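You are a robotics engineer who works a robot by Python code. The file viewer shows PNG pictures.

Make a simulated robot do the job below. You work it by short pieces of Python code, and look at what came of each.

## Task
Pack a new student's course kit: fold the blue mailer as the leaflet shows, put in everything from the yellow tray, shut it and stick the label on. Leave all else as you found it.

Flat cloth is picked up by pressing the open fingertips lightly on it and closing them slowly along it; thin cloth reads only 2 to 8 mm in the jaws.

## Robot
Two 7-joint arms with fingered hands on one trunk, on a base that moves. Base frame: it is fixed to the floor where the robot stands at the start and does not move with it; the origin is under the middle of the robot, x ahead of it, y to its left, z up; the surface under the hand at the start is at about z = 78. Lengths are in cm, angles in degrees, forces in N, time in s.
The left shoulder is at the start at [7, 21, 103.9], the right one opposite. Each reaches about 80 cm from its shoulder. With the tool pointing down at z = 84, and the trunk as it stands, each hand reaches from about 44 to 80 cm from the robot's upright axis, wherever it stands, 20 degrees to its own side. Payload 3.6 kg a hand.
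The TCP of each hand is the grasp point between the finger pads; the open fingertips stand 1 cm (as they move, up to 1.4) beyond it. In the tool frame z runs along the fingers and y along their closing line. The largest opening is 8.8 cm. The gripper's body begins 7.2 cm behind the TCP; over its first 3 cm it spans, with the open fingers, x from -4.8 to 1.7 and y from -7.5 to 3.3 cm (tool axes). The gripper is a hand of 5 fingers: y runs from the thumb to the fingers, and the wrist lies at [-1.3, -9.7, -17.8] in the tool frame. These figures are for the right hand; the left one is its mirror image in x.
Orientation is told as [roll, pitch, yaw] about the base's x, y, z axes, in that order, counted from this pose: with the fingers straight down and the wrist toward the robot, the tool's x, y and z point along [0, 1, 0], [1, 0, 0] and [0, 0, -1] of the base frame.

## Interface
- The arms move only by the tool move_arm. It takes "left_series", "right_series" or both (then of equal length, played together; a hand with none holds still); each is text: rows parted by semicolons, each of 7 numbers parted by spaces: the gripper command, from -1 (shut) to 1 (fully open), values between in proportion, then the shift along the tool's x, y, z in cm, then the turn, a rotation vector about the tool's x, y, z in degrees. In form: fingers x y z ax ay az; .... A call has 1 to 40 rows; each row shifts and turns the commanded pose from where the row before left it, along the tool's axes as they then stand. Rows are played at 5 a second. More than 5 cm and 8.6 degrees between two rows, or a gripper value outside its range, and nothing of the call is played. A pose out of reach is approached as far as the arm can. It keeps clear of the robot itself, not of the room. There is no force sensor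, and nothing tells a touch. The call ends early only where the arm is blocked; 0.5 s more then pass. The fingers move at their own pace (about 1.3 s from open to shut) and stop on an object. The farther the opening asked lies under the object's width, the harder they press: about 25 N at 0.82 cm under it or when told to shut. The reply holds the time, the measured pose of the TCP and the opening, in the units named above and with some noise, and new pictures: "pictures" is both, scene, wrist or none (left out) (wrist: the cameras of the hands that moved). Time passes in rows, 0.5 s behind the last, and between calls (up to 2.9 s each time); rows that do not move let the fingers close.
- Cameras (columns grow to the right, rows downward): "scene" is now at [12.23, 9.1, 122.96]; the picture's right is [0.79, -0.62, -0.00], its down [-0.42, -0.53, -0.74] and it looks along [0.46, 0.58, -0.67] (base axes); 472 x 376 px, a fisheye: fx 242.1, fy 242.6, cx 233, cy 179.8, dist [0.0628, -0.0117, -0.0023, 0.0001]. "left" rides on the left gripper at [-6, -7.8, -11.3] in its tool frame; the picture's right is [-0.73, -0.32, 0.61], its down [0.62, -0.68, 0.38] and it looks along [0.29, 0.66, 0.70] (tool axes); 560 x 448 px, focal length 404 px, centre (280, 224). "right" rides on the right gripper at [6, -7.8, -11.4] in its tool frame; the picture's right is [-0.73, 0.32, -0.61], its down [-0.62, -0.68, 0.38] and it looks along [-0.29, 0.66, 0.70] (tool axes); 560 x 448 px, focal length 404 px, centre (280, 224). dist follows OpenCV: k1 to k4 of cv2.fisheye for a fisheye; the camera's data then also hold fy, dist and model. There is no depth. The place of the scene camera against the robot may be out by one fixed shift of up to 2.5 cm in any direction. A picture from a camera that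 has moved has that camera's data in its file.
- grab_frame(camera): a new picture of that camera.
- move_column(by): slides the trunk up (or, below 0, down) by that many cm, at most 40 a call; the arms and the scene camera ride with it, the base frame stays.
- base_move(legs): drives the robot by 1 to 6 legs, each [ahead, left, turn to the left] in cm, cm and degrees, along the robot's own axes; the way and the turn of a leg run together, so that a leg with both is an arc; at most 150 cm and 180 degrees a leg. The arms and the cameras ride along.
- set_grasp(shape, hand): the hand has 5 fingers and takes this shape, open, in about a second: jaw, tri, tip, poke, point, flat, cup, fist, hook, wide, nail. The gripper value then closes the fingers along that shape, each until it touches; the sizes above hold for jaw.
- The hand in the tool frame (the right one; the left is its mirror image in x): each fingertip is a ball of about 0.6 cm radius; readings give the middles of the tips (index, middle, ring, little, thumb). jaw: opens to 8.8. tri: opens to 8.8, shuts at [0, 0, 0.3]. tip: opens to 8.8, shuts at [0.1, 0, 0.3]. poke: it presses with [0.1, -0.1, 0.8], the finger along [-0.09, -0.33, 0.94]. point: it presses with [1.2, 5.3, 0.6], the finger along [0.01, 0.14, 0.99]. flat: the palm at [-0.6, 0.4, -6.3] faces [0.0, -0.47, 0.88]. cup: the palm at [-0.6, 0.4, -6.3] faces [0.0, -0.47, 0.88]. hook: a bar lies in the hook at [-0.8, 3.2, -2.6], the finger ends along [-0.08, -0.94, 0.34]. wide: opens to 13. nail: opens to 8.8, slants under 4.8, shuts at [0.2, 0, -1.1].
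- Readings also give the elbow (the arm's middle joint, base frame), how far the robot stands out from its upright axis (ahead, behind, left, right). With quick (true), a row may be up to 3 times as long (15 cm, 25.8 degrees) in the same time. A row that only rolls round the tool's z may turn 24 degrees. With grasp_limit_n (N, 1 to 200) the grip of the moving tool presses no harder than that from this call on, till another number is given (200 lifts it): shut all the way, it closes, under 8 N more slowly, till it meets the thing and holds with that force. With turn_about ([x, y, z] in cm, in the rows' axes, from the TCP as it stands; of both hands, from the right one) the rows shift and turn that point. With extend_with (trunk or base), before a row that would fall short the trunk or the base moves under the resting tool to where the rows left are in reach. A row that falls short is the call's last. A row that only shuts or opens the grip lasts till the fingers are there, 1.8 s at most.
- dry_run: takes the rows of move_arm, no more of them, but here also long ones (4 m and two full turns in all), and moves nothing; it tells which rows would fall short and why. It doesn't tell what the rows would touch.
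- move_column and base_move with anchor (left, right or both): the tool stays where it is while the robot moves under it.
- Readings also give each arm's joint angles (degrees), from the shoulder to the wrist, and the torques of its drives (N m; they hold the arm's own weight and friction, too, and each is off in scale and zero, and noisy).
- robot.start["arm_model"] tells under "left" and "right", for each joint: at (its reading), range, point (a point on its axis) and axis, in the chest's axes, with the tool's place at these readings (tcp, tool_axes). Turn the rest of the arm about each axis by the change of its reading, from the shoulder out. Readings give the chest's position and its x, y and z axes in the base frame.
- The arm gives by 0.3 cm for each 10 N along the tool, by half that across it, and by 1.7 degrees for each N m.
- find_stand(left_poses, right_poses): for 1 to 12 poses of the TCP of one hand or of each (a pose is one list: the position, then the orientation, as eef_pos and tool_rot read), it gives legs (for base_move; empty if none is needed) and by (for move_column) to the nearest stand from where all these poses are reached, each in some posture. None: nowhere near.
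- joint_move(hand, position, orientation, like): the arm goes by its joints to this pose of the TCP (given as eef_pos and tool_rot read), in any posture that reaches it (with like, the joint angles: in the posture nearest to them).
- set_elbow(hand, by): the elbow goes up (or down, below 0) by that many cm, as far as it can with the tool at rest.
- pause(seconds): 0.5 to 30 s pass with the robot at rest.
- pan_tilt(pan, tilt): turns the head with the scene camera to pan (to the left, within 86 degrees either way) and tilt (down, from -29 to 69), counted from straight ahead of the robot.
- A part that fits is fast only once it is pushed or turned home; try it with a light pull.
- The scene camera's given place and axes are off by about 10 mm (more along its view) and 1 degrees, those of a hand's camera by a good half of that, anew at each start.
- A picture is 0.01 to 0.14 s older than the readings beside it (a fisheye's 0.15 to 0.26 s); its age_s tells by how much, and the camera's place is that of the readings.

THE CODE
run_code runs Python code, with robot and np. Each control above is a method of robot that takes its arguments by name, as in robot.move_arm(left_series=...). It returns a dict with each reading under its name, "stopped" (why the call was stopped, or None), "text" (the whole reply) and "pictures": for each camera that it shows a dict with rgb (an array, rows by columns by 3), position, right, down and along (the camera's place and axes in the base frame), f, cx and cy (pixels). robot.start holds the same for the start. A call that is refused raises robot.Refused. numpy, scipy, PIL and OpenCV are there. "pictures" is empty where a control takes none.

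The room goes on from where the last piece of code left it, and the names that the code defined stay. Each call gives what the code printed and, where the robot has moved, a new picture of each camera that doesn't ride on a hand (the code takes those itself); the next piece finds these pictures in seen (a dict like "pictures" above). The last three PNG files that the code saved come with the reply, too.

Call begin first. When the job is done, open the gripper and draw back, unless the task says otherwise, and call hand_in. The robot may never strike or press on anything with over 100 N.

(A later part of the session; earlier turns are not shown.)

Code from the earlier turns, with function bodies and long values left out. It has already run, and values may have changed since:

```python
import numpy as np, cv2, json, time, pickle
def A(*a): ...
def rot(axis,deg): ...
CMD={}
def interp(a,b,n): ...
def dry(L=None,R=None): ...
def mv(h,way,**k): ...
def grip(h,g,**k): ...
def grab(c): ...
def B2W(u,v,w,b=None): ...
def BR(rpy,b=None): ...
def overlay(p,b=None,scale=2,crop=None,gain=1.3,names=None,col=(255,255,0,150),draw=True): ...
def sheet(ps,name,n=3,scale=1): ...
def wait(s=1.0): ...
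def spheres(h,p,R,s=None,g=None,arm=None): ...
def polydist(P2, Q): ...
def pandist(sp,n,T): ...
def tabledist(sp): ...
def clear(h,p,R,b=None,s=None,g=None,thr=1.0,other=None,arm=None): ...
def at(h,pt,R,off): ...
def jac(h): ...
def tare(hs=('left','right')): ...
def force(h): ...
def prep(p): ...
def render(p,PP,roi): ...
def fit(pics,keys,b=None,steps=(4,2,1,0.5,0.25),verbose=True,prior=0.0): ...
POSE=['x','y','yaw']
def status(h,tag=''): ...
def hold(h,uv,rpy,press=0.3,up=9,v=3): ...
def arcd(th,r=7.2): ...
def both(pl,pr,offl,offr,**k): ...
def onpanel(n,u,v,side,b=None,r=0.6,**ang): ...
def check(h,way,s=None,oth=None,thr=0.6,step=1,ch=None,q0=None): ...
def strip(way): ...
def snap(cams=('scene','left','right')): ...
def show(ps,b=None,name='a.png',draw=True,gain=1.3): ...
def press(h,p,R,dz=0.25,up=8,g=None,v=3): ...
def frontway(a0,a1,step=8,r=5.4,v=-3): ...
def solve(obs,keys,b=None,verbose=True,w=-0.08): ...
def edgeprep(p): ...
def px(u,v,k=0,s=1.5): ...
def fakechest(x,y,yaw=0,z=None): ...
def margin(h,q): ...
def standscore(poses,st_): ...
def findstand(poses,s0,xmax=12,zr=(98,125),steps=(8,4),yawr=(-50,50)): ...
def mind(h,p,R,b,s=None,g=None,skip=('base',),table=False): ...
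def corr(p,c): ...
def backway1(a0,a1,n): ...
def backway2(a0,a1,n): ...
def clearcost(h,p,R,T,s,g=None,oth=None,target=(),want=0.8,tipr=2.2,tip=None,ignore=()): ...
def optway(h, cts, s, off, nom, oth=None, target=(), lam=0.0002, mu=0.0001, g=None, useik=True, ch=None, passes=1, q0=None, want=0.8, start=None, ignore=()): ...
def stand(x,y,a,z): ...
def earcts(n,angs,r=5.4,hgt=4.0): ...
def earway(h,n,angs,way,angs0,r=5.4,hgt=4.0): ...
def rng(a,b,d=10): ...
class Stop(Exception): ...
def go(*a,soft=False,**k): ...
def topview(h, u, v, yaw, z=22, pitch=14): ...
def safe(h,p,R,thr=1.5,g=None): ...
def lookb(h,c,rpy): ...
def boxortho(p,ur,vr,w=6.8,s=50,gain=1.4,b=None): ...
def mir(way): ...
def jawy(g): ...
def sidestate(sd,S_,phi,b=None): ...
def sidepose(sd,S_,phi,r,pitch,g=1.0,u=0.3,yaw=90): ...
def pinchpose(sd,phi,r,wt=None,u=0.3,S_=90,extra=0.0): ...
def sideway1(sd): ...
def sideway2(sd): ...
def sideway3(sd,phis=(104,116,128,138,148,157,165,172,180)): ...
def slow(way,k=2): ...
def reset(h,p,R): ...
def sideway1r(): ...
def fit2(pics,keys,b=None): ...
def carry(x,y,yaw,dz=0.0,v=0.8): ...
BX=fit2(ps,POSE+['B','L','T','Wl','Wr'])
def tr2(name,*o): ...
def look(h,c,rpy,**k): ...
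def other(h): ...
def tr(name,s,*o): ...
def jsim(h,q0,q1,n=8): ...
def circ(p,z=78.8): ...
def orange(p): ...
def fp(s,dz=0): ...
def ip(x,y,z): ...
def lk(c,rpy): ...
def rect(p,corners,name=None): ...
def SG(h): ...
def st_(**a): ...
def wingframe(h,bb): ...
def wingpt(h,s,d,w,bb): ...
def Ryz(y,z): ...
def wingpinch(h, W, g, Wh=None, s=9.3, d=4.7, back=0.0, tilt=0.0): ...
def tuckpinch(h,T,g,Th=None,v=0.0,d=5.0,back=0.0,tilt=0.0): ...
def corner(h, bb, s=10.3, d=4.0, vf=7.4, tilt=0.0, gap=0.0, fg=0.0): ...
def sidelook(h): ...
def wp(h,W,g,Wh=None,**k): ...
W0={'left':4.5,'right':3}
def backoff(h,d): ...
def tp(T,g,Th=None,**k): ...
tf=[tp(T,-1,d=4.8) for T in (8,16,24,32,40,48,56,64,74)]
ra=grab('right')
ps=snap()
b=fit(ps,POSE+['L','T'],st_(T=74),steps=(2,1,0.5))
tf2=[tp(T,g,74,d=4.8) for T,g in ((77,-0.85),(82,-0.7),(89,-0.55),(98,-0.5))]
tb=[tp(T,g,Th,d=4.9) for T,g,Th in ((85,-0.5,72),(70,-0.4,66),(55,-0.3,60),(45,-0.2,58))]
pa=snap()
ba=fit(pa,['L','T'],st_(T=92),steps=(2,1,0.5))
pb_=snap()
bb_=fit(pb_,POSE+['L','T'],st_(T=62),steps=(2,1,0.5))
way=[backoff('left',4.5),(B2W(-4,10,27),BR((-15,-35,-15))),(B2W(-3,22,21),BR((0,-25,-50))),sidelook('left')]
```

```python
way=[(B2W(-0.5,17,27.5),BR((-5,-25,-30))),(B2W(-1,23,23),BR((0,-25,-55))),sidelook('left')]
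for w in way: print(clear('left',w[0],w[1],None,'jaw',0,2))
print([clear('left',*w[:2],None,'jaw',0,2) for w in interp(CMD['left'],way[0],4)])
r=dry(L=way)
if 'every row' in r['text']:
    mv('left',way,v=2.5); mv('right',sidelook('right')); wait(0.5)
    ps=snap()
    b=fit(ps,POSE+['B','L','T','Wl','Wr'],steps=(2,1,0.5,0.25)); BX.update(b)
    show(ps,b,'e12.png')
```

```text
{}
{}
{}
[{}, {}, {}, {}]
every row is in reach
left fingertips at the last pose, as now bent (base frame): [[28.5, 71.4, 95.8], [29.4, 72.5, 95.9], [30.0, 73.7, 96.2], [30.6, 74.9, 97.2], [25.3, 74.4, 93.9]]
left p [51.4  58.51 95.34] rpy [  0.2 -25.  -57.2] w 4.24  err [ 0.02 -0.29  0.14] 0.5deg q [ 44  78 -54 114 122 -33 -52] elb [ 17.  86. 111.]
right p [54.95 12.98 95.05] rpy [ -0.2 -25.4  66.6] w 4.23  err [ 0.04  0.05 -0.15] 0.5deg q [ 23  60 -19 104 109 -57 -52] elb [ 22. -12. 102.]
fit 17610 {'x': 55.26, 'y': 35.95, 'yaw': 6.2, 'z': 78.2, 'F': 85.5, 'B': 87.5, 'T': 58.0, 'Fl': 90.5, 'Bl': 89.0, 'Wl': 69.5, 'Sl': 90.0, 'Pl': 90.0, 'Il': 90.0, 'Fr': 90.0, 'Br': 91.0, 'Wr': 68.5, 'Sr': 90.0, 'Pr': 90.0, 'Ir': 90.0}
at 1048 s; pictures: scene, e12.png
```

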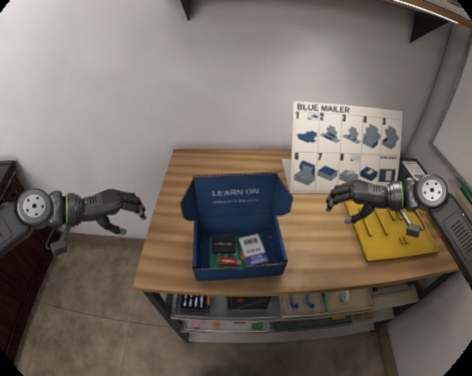

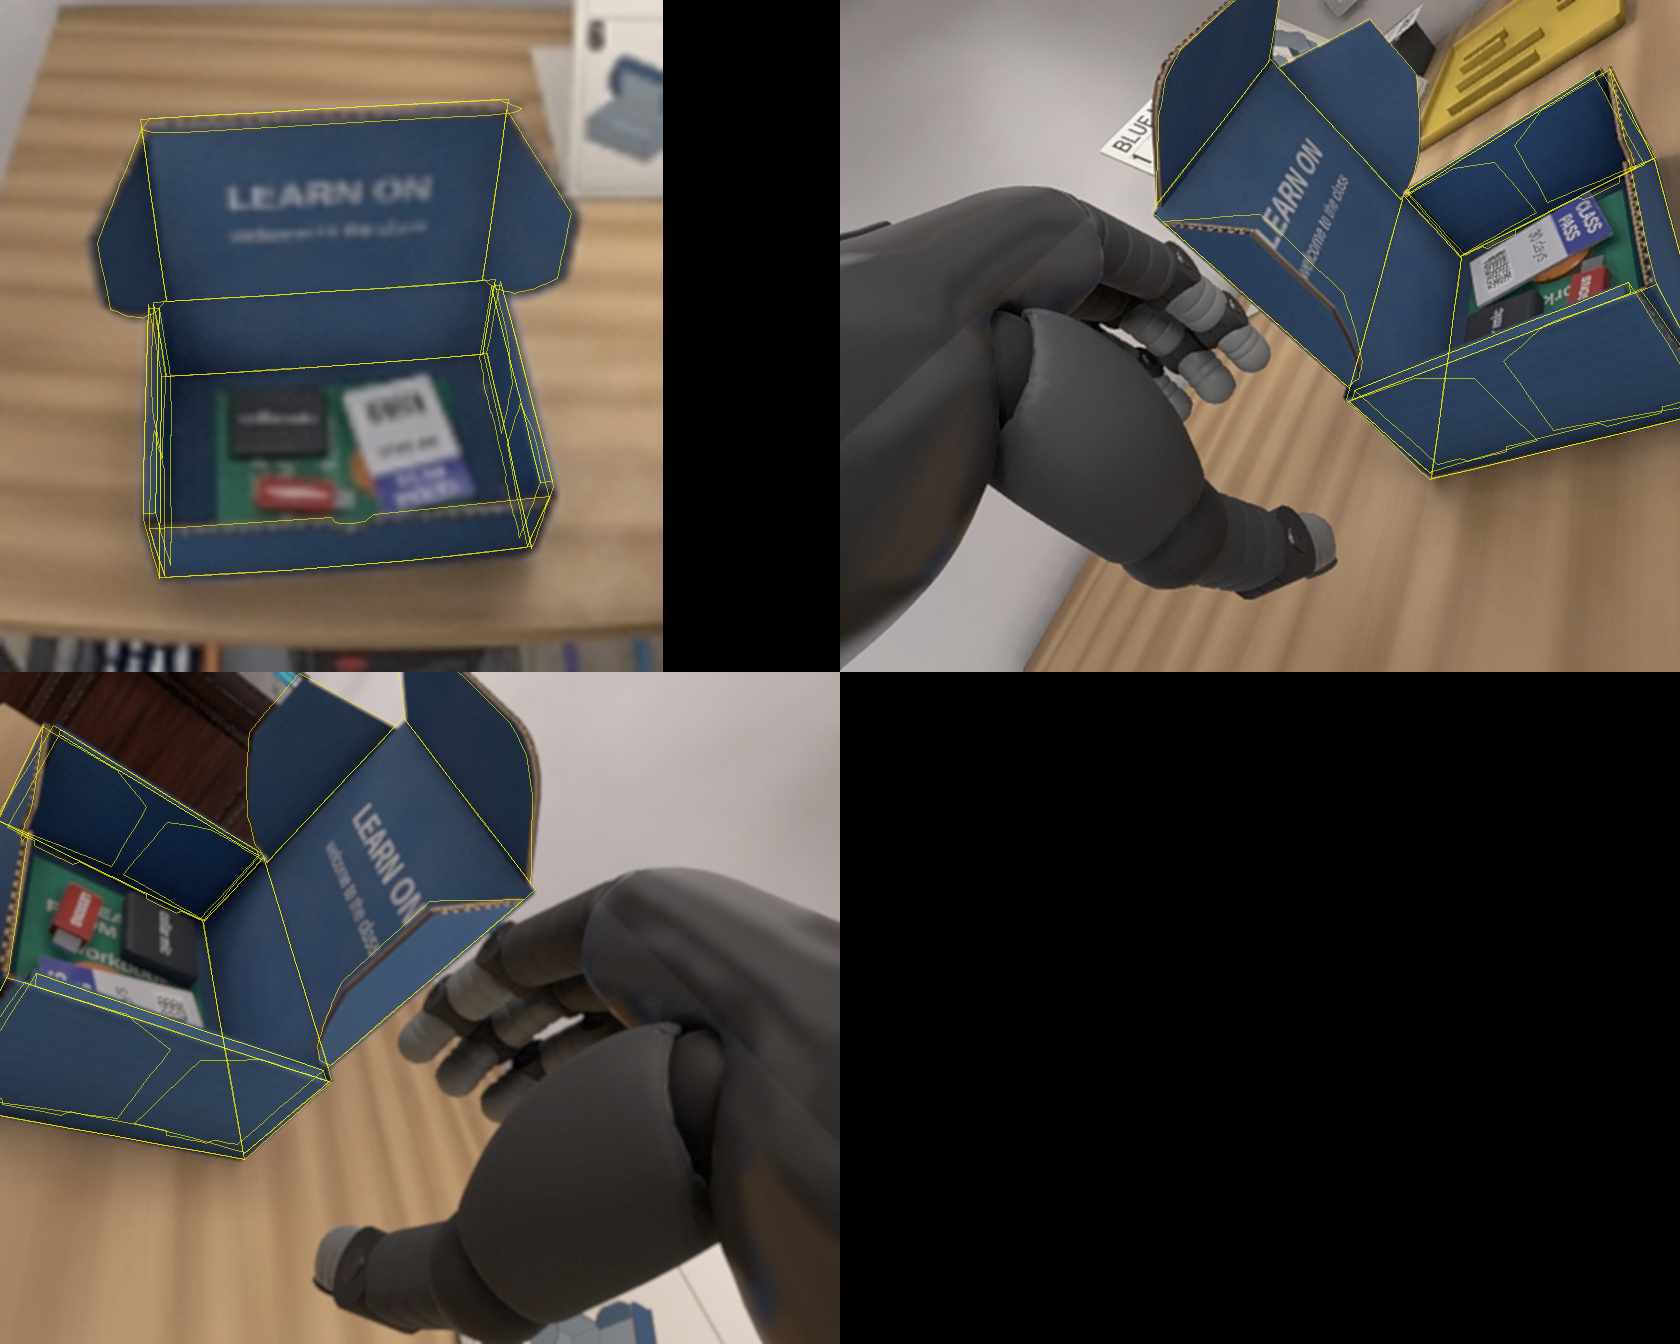

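```python
BX.update(Wl=65,Wr=65,B=87,L=0.5)
CT=15; WC=95
def cs_(eps,B=None,W=WC,T=58):
    B=B if B is not None else float(np.interp(eps,[60,92.5],[89.5,87])); return st_(B=B,L=180-B-eps,W=W,T=T)
def cp_(h,eps,s=None,out=0.0,fg=0.0,W=WC):
    s=s if s is not None else float(np.interp(eps,[36,92.5],[10.0,10.6]))
    bb=cs_(eps,W=W); p,R,g,_=corner(h,bb,s=s,d=4.0,vf=7.3,tilt=CT,fg=fg)
    return (p+rot([0,0,1],BX['yaw'])@A(0,SG(h)*out,0),R,g,bb)
def shift(w,du): return (w[0]+rot([0,0,1],BX['yaw'])@A(du,0,0),)+tuple(w[1:])
ca={hh:[shift(cp_(hh,92.5,out=8),0.5),shift(cp_(hh,92.5,out=2.8),0.5),shift(cp_(hh,92.5),0.2)] for hh in W0}
cr={hh:[cp_(hh,e) for e in (88,82,76,70,64,58,52,46,41,36)] for hh in W0}
for hh in W0:
    print(hh,'g',ca[hh][0][2],[clear(hh,w[0],w[1],None,'jaw',w[2],0.6) for w in ca[hh][:2]])
    check(hh,ca[hh][2:]+cr[hh],'jaw',None,thr=0.8,step=3)
r=dry(L=strip(ca['left']+cr['left']),R=strip(ca['right']+cr['right']))
```

```text
left g -0.006643269871063229 [{}, {'L': 'index 0.4', 'Wl': 'index 0.4'}]
0 [60.9 45.5 96.2] ik 0.0 0.0 [ 44  33 -38  71 121 -62   7] {'L': 'index 0.0', 'Wl': 'thumb -0.0'}
3 [57.6 45.1 95.3] ik 0.0 0.0 [ 33  33 -28  84 114 -59  -4] {'L': 'index -0.2', 'Wl': 'thumb -0.0'}
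6 [54.8 44.8 93.4] ik 0.0 0.0 [ 23  32 -21  92 112 -56 -22] {'L': 'index -0.2', 'Wl': 'thumb -0.0'}
9 [52.9 44.6 90.9] ik 0.0 0.0 [ 15  29 -16  95 112 -56 -43] {'L': 'index -0.2', 'Wl': 'thumb -0.0'}
10 [52.5 44.6 90.1] ik 0.0 0.0 [ 13  28 -15  95 113 -56 -50] {'L': 'index -0.2', 'Wl': 'thumb -0.0'}
right g -0.006643269871064228 [{}, {'L': 'index 0.4', 'Wr': 'index 0.4'}]
0 [62.8 27.8 96.2] ik 0.0 0.0 [ 55  27 -45  53 127 -74  -3] {'L': 'index 0.0', 'Wr': 'thumb -0.0'}
3 [59.5 27.5 95.3] ik 0.0 0.0 [ 44  32 -37  70 124 -68 -14] {'L': 'index -0.2', 'Wr': 'thumb -0.0'}
6 [56.7 27.2 93.4] ik 0.0 0.0 [ 33  33 -30  80 122 -65 -30] {'L': 'index -0.2', 'Wr': 'thumb -0.0'}
9 [54.8 27.  90.9] ik 0.0 0.0 [ 25  31 -24  83 122 -64 -50] {'L': 'index -0.2', 'Wr': 'thumb -0.0'}
10 [54.4 26.9 90.1] ik 0.0 0.0 [ 23  31 -23  83 123 -65 -56] {'L': 'index -0.2', 'Wr': 'thumb -0.0'}
every row is in reach
left fingertips at the last pose, as now bent (base frame): [[34.8, 59.1, 92.1], [35.8, 60.0, 91.4], [36.6, 61.1, 91.0], [37.2, 62.6, 91.1], [31.3, 60.8, 87.9]]
right fingertips at the last pose, as now bent (base frame): [[41.3, 46.6, 92.1], [42.5, 46.9, 91.4], [43.8, 46.9, 90.9], [45.5, 46.6, 91.0], [40.5, 42.8, 87.8]]
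at 1048 s; pictures: scene
```

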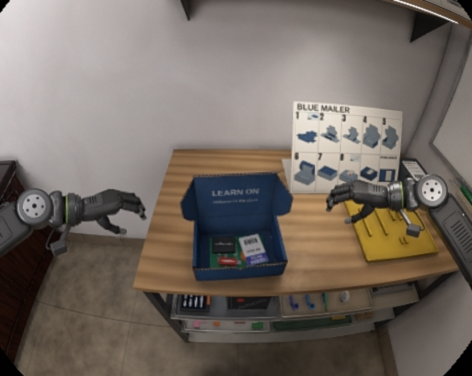

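```python
for hh in W0: print([clear(hh,*w[:2],None,'jaw',0,1.5) for w in interp(CMD[hh],ca[hh][0],5)])
go(L=strip(ca['left'][:1]),R=strip(ca['right'][:1]),v=2,quiet=True,grasp_limit_n=200); wait(0.5)
go(L=strip(ca['left'][1:2]),R=strip(ca['right'][1:2]),v=1,quiet=True); p0=snap(('left','right')); tare()
go(L=strip(ca['left'][2:]),R=strip(ca['right'][2:]),v=0.4); status('left'); status('right')
ps=snap()
sheet([overlay(p0[0],None,1.5),overlay(p0[1],None,1.5),overlay(ps[1],cs_(92.5),1.5),overlay(ps[2],cs_(92.5),1.5)],'f1.png',2)
show(ps[:1],cs_(92.5),'f2.png')
```

```text
[{}, {}, {}, {}, {}]
[{}, {}, {}, {}, {}]
left p [61.08 45.58 96.24] rpy [-75.9   2.3 -23.9] w 4.42  err [0.17 0.09 0.07] 0.4deg q [ 54  40 -59  72 140 -53  -1] elb [ 31.  75. 102.]
right p [62.92 27.77 96.19] rpy [76.3  1.8 36.3] w 4.4  err [ 0.09 -0.08  0.02] 0.4deg q [ 61  32 -64  54 145 -68 -10] elb [ 37.   1. 104.]
 left p [61.08 45.58 96.24] err [0.17 0.09 0.07] F [-0.3  2.1  0.3] idx [-0.51  2.71  0.36] th [ 0.02 -2.94  0.32]
 right p [62.92 27.77 96.19] err [ 0.09 -0.08  0.02] F [ 0.9 -3.4 -0.3] idx [0.56 2.77 0.37] th [ 0.01 -2.87  0.32]
at 1056 s; pictures: scene, f1.png, f2.png
```

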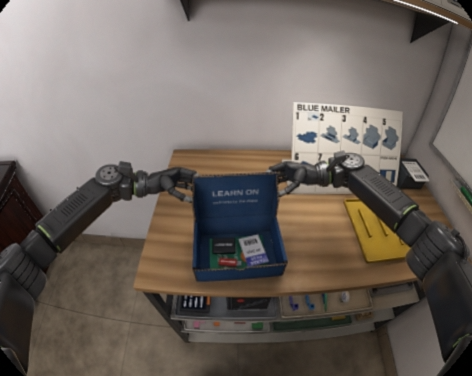

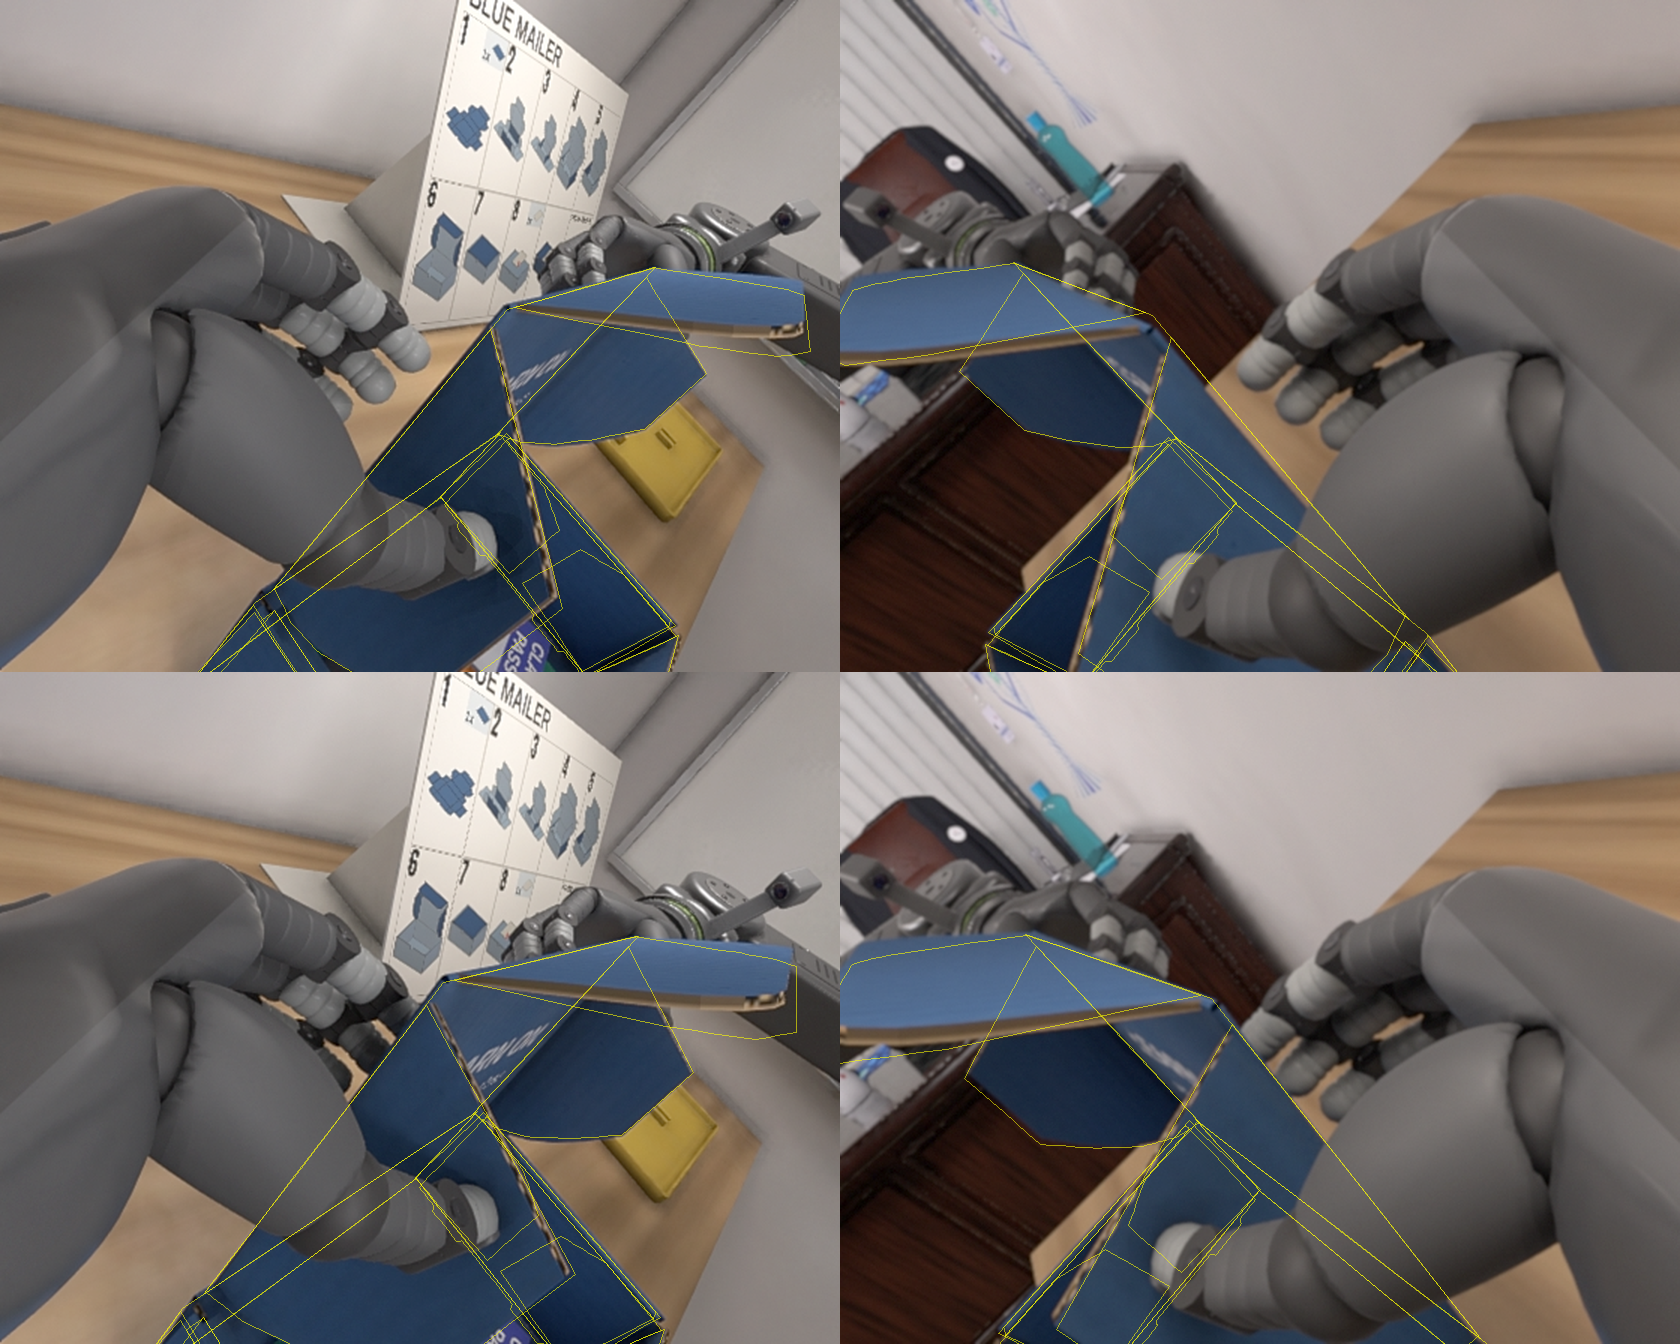

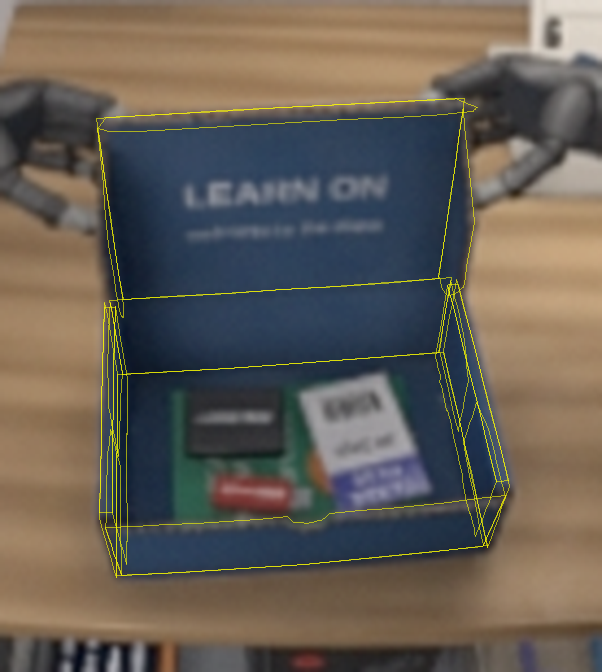

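```python
WC=99.5
cr={hh:[cp_(hh,e,W=WC) for e in (92.5,88,82,76,70,64,58,52,46,41,36)] for hh in W0}
go(L=strip(cr['left'][:5]),R=strip(cr['right'][:5]),v=0.4,w=2.5,quiet=True); status('left'); status('right'); pa=snap()
go(L=strip(cr['left'][5:7]),R=strip(cr['right'][5:7]),v=0.3,w=2,quiet=True); status('left'); status('right'); ps=snap()
sheet([overlay(pa[1],cs_(70),1.5),overlay(pa[2],cs_(70),1.5),overlay(ps[1],cs_(58),1.5),overlay(ps[2],cs_(58),1.5)],'f3.png',2)
c=(160,160,320,300)
sheet([overlay(pa[0],cs_(70),5,c,draw=False),overlay(ps[0],cs_(58),5,c,draw=False)],'f4.png',2)
```

```text
left p [56.7  45.07 94.79] err [0.12 0.21 0.07] F [ 5.7 -3.6  2.4] idx [-0.57  2.78  0.29] th [-0.02 -2.76  0.2 ]
 right p [58.54 27.41 94.49] err [ 0.07 -0.12 -0.23] F [4.2 2.8 0.4] idx [0.53 2.72 0.25] th [ 0.02 -2.81  0.24]
 left p [54.82 44.66 93.44] err [ 0.06 -0.    0.08] F [ 7.8 -2.1  3.9] idx [-0.55  2.76  0.33] th [-0.02 -2.76  0.2 ]
 right p [56.68 27.08 93.26] err [ 0.04 -0.25 -0.1 ] F [ 7.3  6.1 -1.5] idx [0.53 2.72 0.25] th [ 0.02 -2.81  0.24]
at 1062 s; pictures: scene, f3.png, f4.png
```

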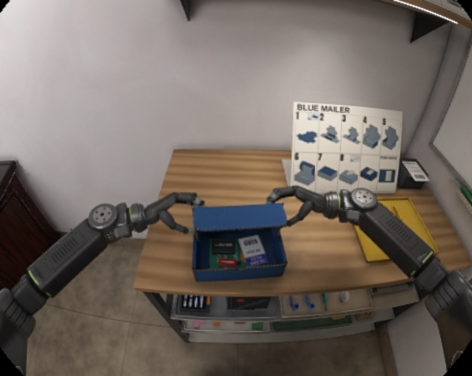

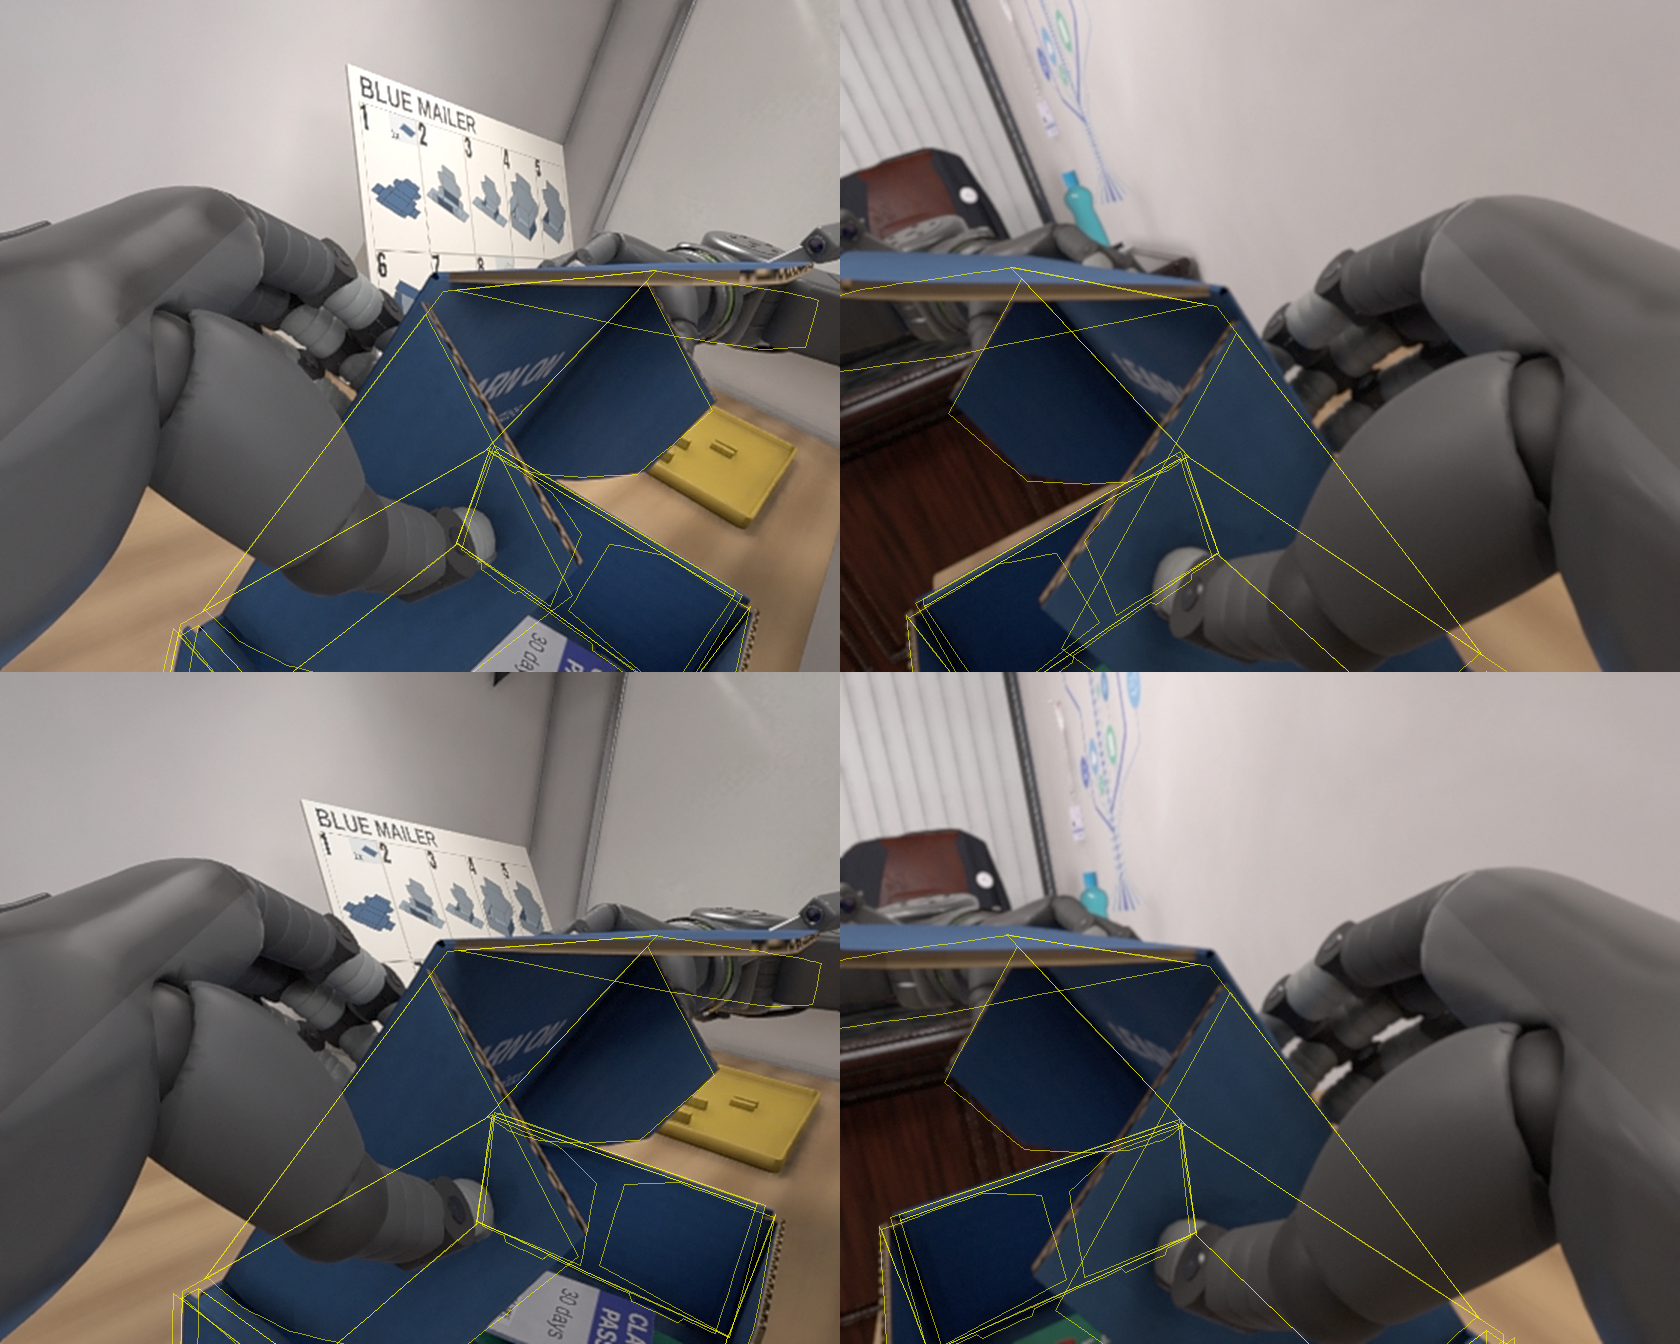

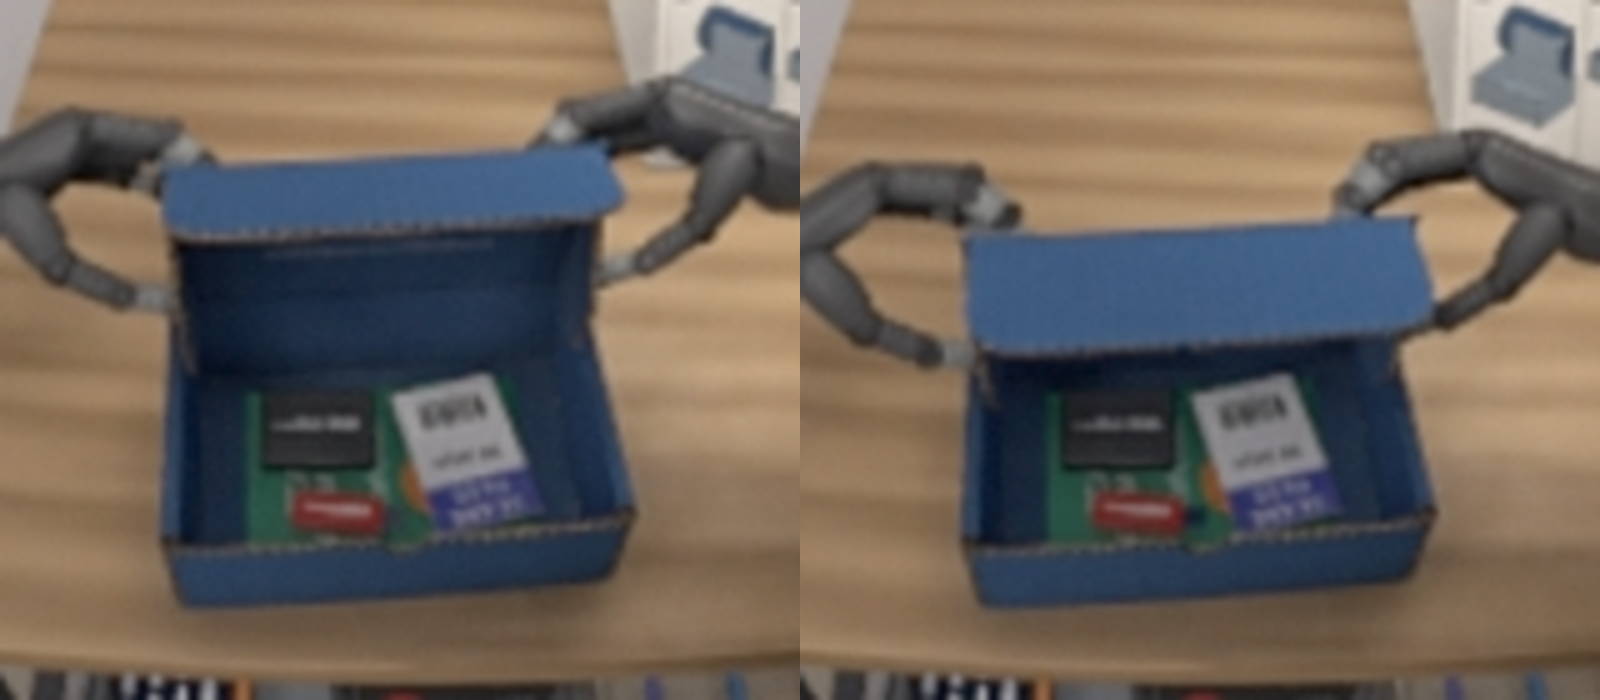

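```python
go(L=strip(cr['left'][7:9]),R=strip(cr['right'][7:9]),v=0.3,w=2,quiet=True); status('left'); status('right'); pa=snap()
go(L=strip(cr['left'][9:]),R=strip(cr['right'][9:]),v=0.3,w=2,quiet=True); status('left'); status('right'); ps=snap()
sheet([overlay(p,None,1.5,draw=False,gain=1.7) for p in (pa[1],pa[2],ps[1],ps[2])],'f5.png',2)
c=(160,160,320,300)
sheet([overlay(pa[0],cs_(70),5,c,draw=False),overlay(ps[0],cs_(36,T=52),5,c,draw=True)],'f6.png',2)
```

```text
left p [53.38 44.5  91.71] err [ 0.03 -0.02  0.02] F [ 8.9 -4.   4.2] idx [-0.51  2.64  0.44] th [-0.02 -2.76  0.2 ]
 right p [55.24 26.93 91.67] err [ 0.   -0.25 -0.02] F [ 7.7  6.2 -0.8] idx [0.53 2.72 0.25] th [ 0.02 -2.81  0.24]
 left p [52.57 44.39 90.3 ] err [ 0.08 -0.03  0.19] F [10.2 -3.4  3.4] idx [-0.49  2.58  0.3 ] th [-0.02 -2.76  0.2 ]
 right p [54.48 26.93 89.81] err [ 0.1  -0.16 -0.3 ] F [ 9.8  5.4 -0.6] idx [0.47 2.79 0.28] th [ 0.02 -2.81  0.24]
at 1066 s; pictures: scene, f5.png, f6.png
```

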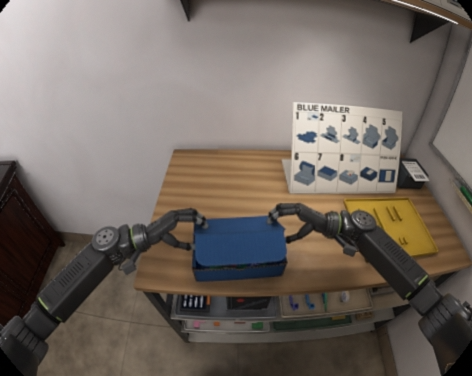

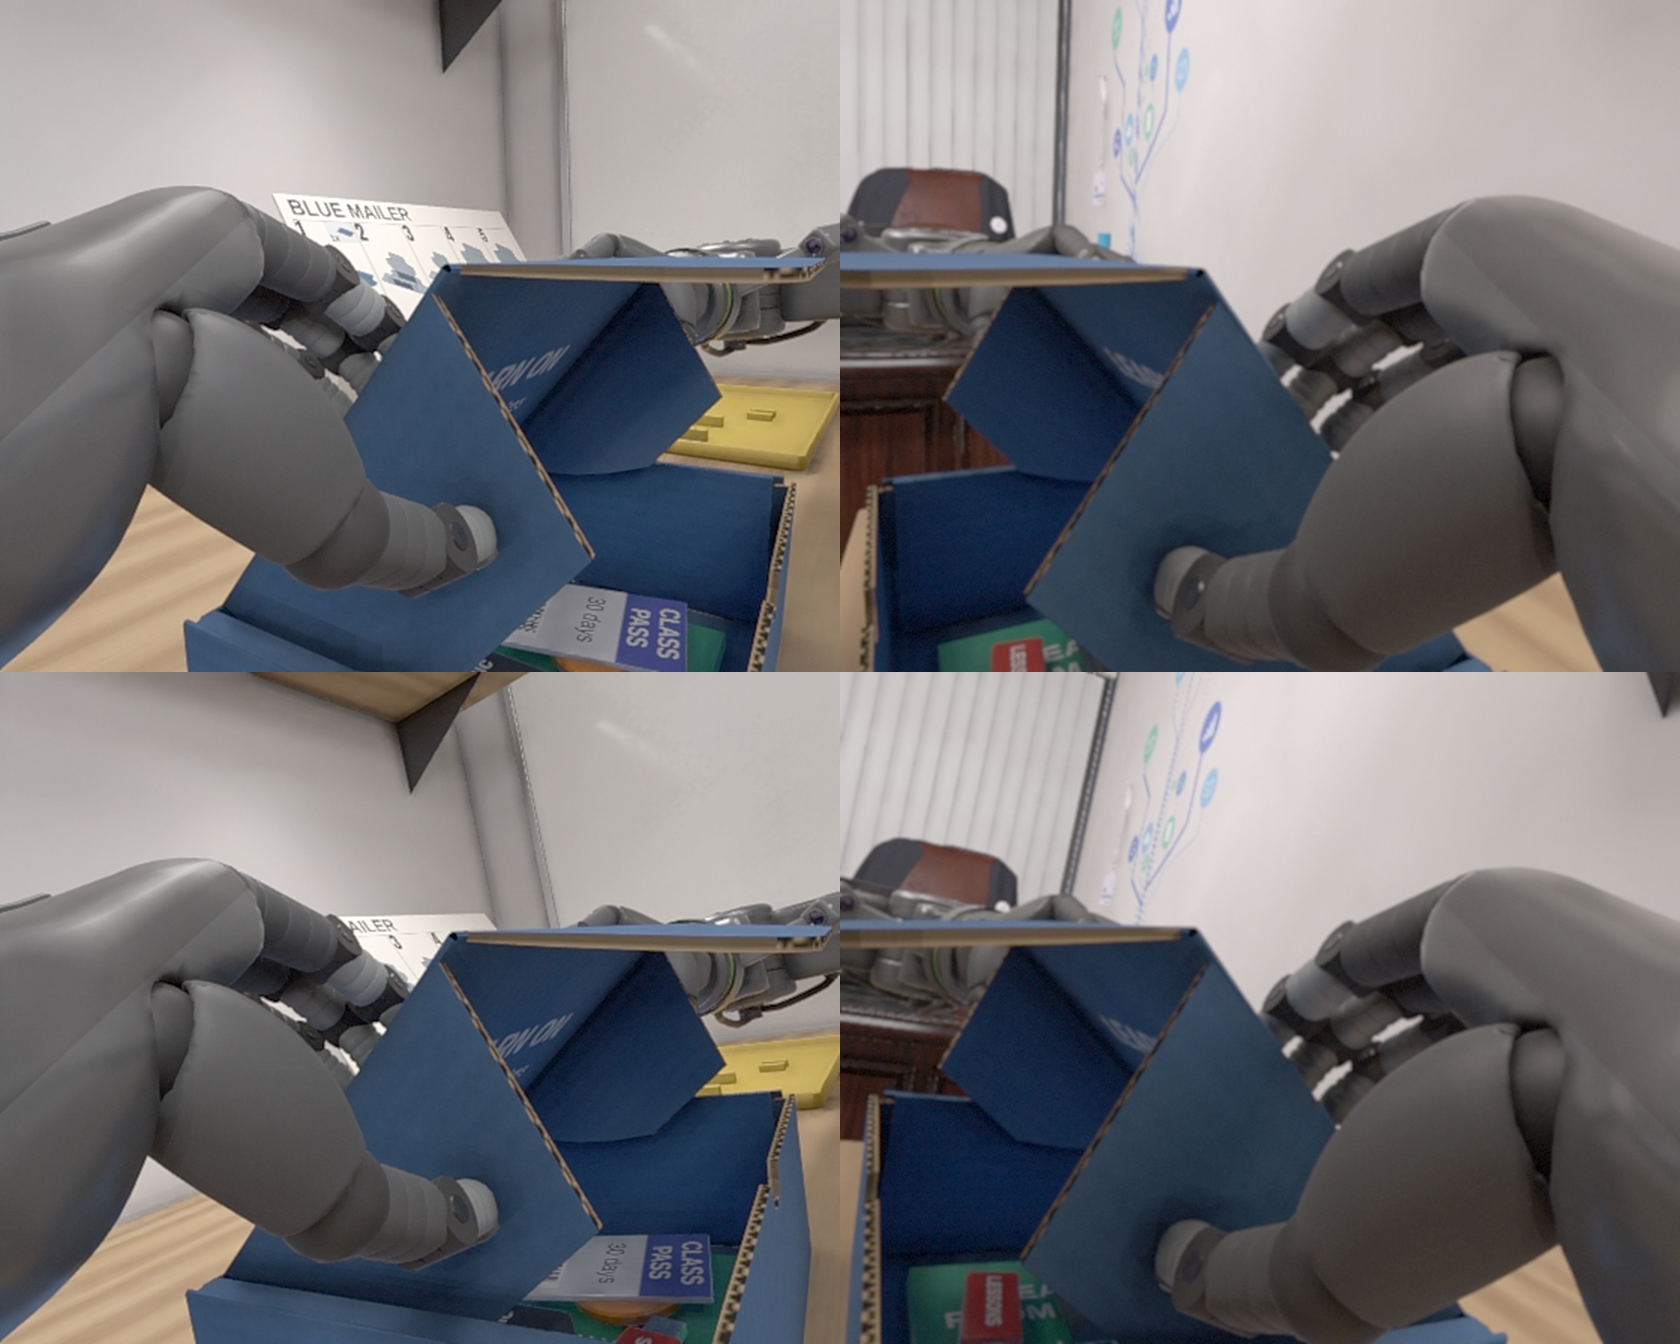

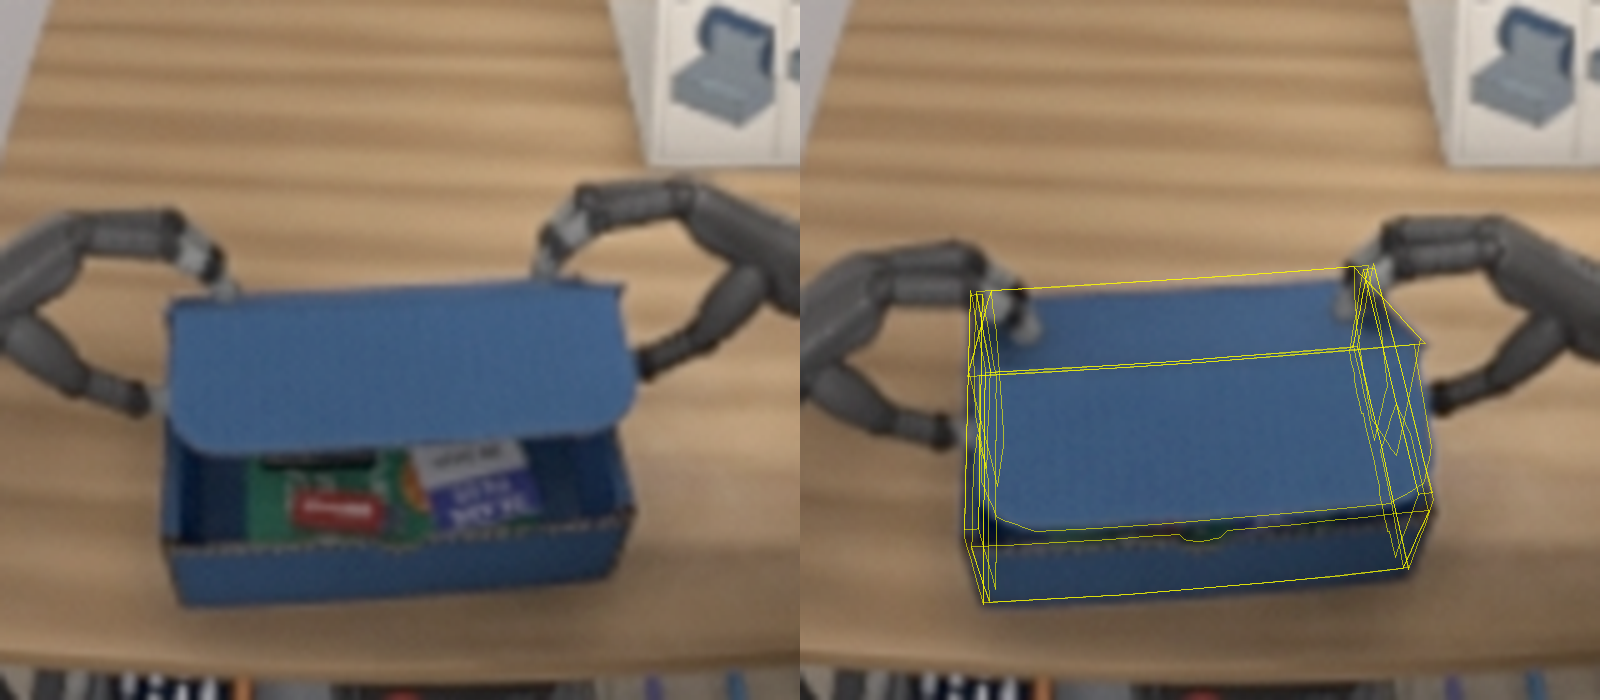

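```python
def lift(w,dn,eps=36):
    n=rot([0,0,1],BX['yaw'])@A(np.sin(np.radians(eps)),0,np.cos(np.radians(eps))); return (w[0]+n*dn,)+tuple(w[1:])
o1={hh:cp_(hh,36,W=WC,out=1.3) for hh in W0}
go(L=strip([o1['left']]),R=strip([o1['right']]),v=0.3,quiet=True); pa=snap()
go(L=strip([lift(o1['left'],1.0)]),R=strip([lift(o1['right'],1.0)]),v=0.25,quiet=True); wait(1.0); ps=snap()
b1=fit(pa,POSE+['B','L','T'],cs_(37,W=89,T=54),steps=(2,1,0.5))
b2=fit(ps,POSE+['B','L','T'],b1,steps=(2,1,0.5))
sheet([overlay(p,b_,1.5,gain=1.7) for p,b_ in ((pa[1],b1),(pa[2],b1),(ps[1],b2),(ps[2],b2))],'f7.png',2)
sheet([overlay(pa[0],b1,5,c,draw=False),overlay(ps[0],b2,5,c,draw=False)],'f8.png',2)
```

```text
fit 9811 {'x': 55.01, 'y': 35.83, 'yaw': 5.3, 'z': 78.2, 'F': 85.5, 'B': 89.5, 'L': 53.5, 'T': 62.0, 'Fl': 90.5, 'Bl': 89.0, 'Wl': 89.0, 'Sl': 90.0, 'Pl': 90.0, 'Il': 90.0, 'Fr': 90.0, 'Br': 91.0, 'Wr': 89.0, 'Sr': 90.0, 'Pr': 90.0, 'Ir': 90.0}
fit 10230 {'x': 54.89, 'y': 35.83, 'yaw': 5.9, 'z': 78.2, 'F': 85.5, 'B': 85.5, 'L': 53.5, 'T': 75.0, 'Fl': 90.5, 'Bl': 89.0, 'Wl': 89.0, 'Sl': 90.0, 'Pl': 90.0, 'Il': 90.0, 'Fr': 90.0, 'Br': 91.0, 'Wr': 89.0, 'Sr': 90.0, 'Pr': 90.0, 'Ir': 90.0}
at 1070 s; pictures: scene, f7.png, f8.png
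```

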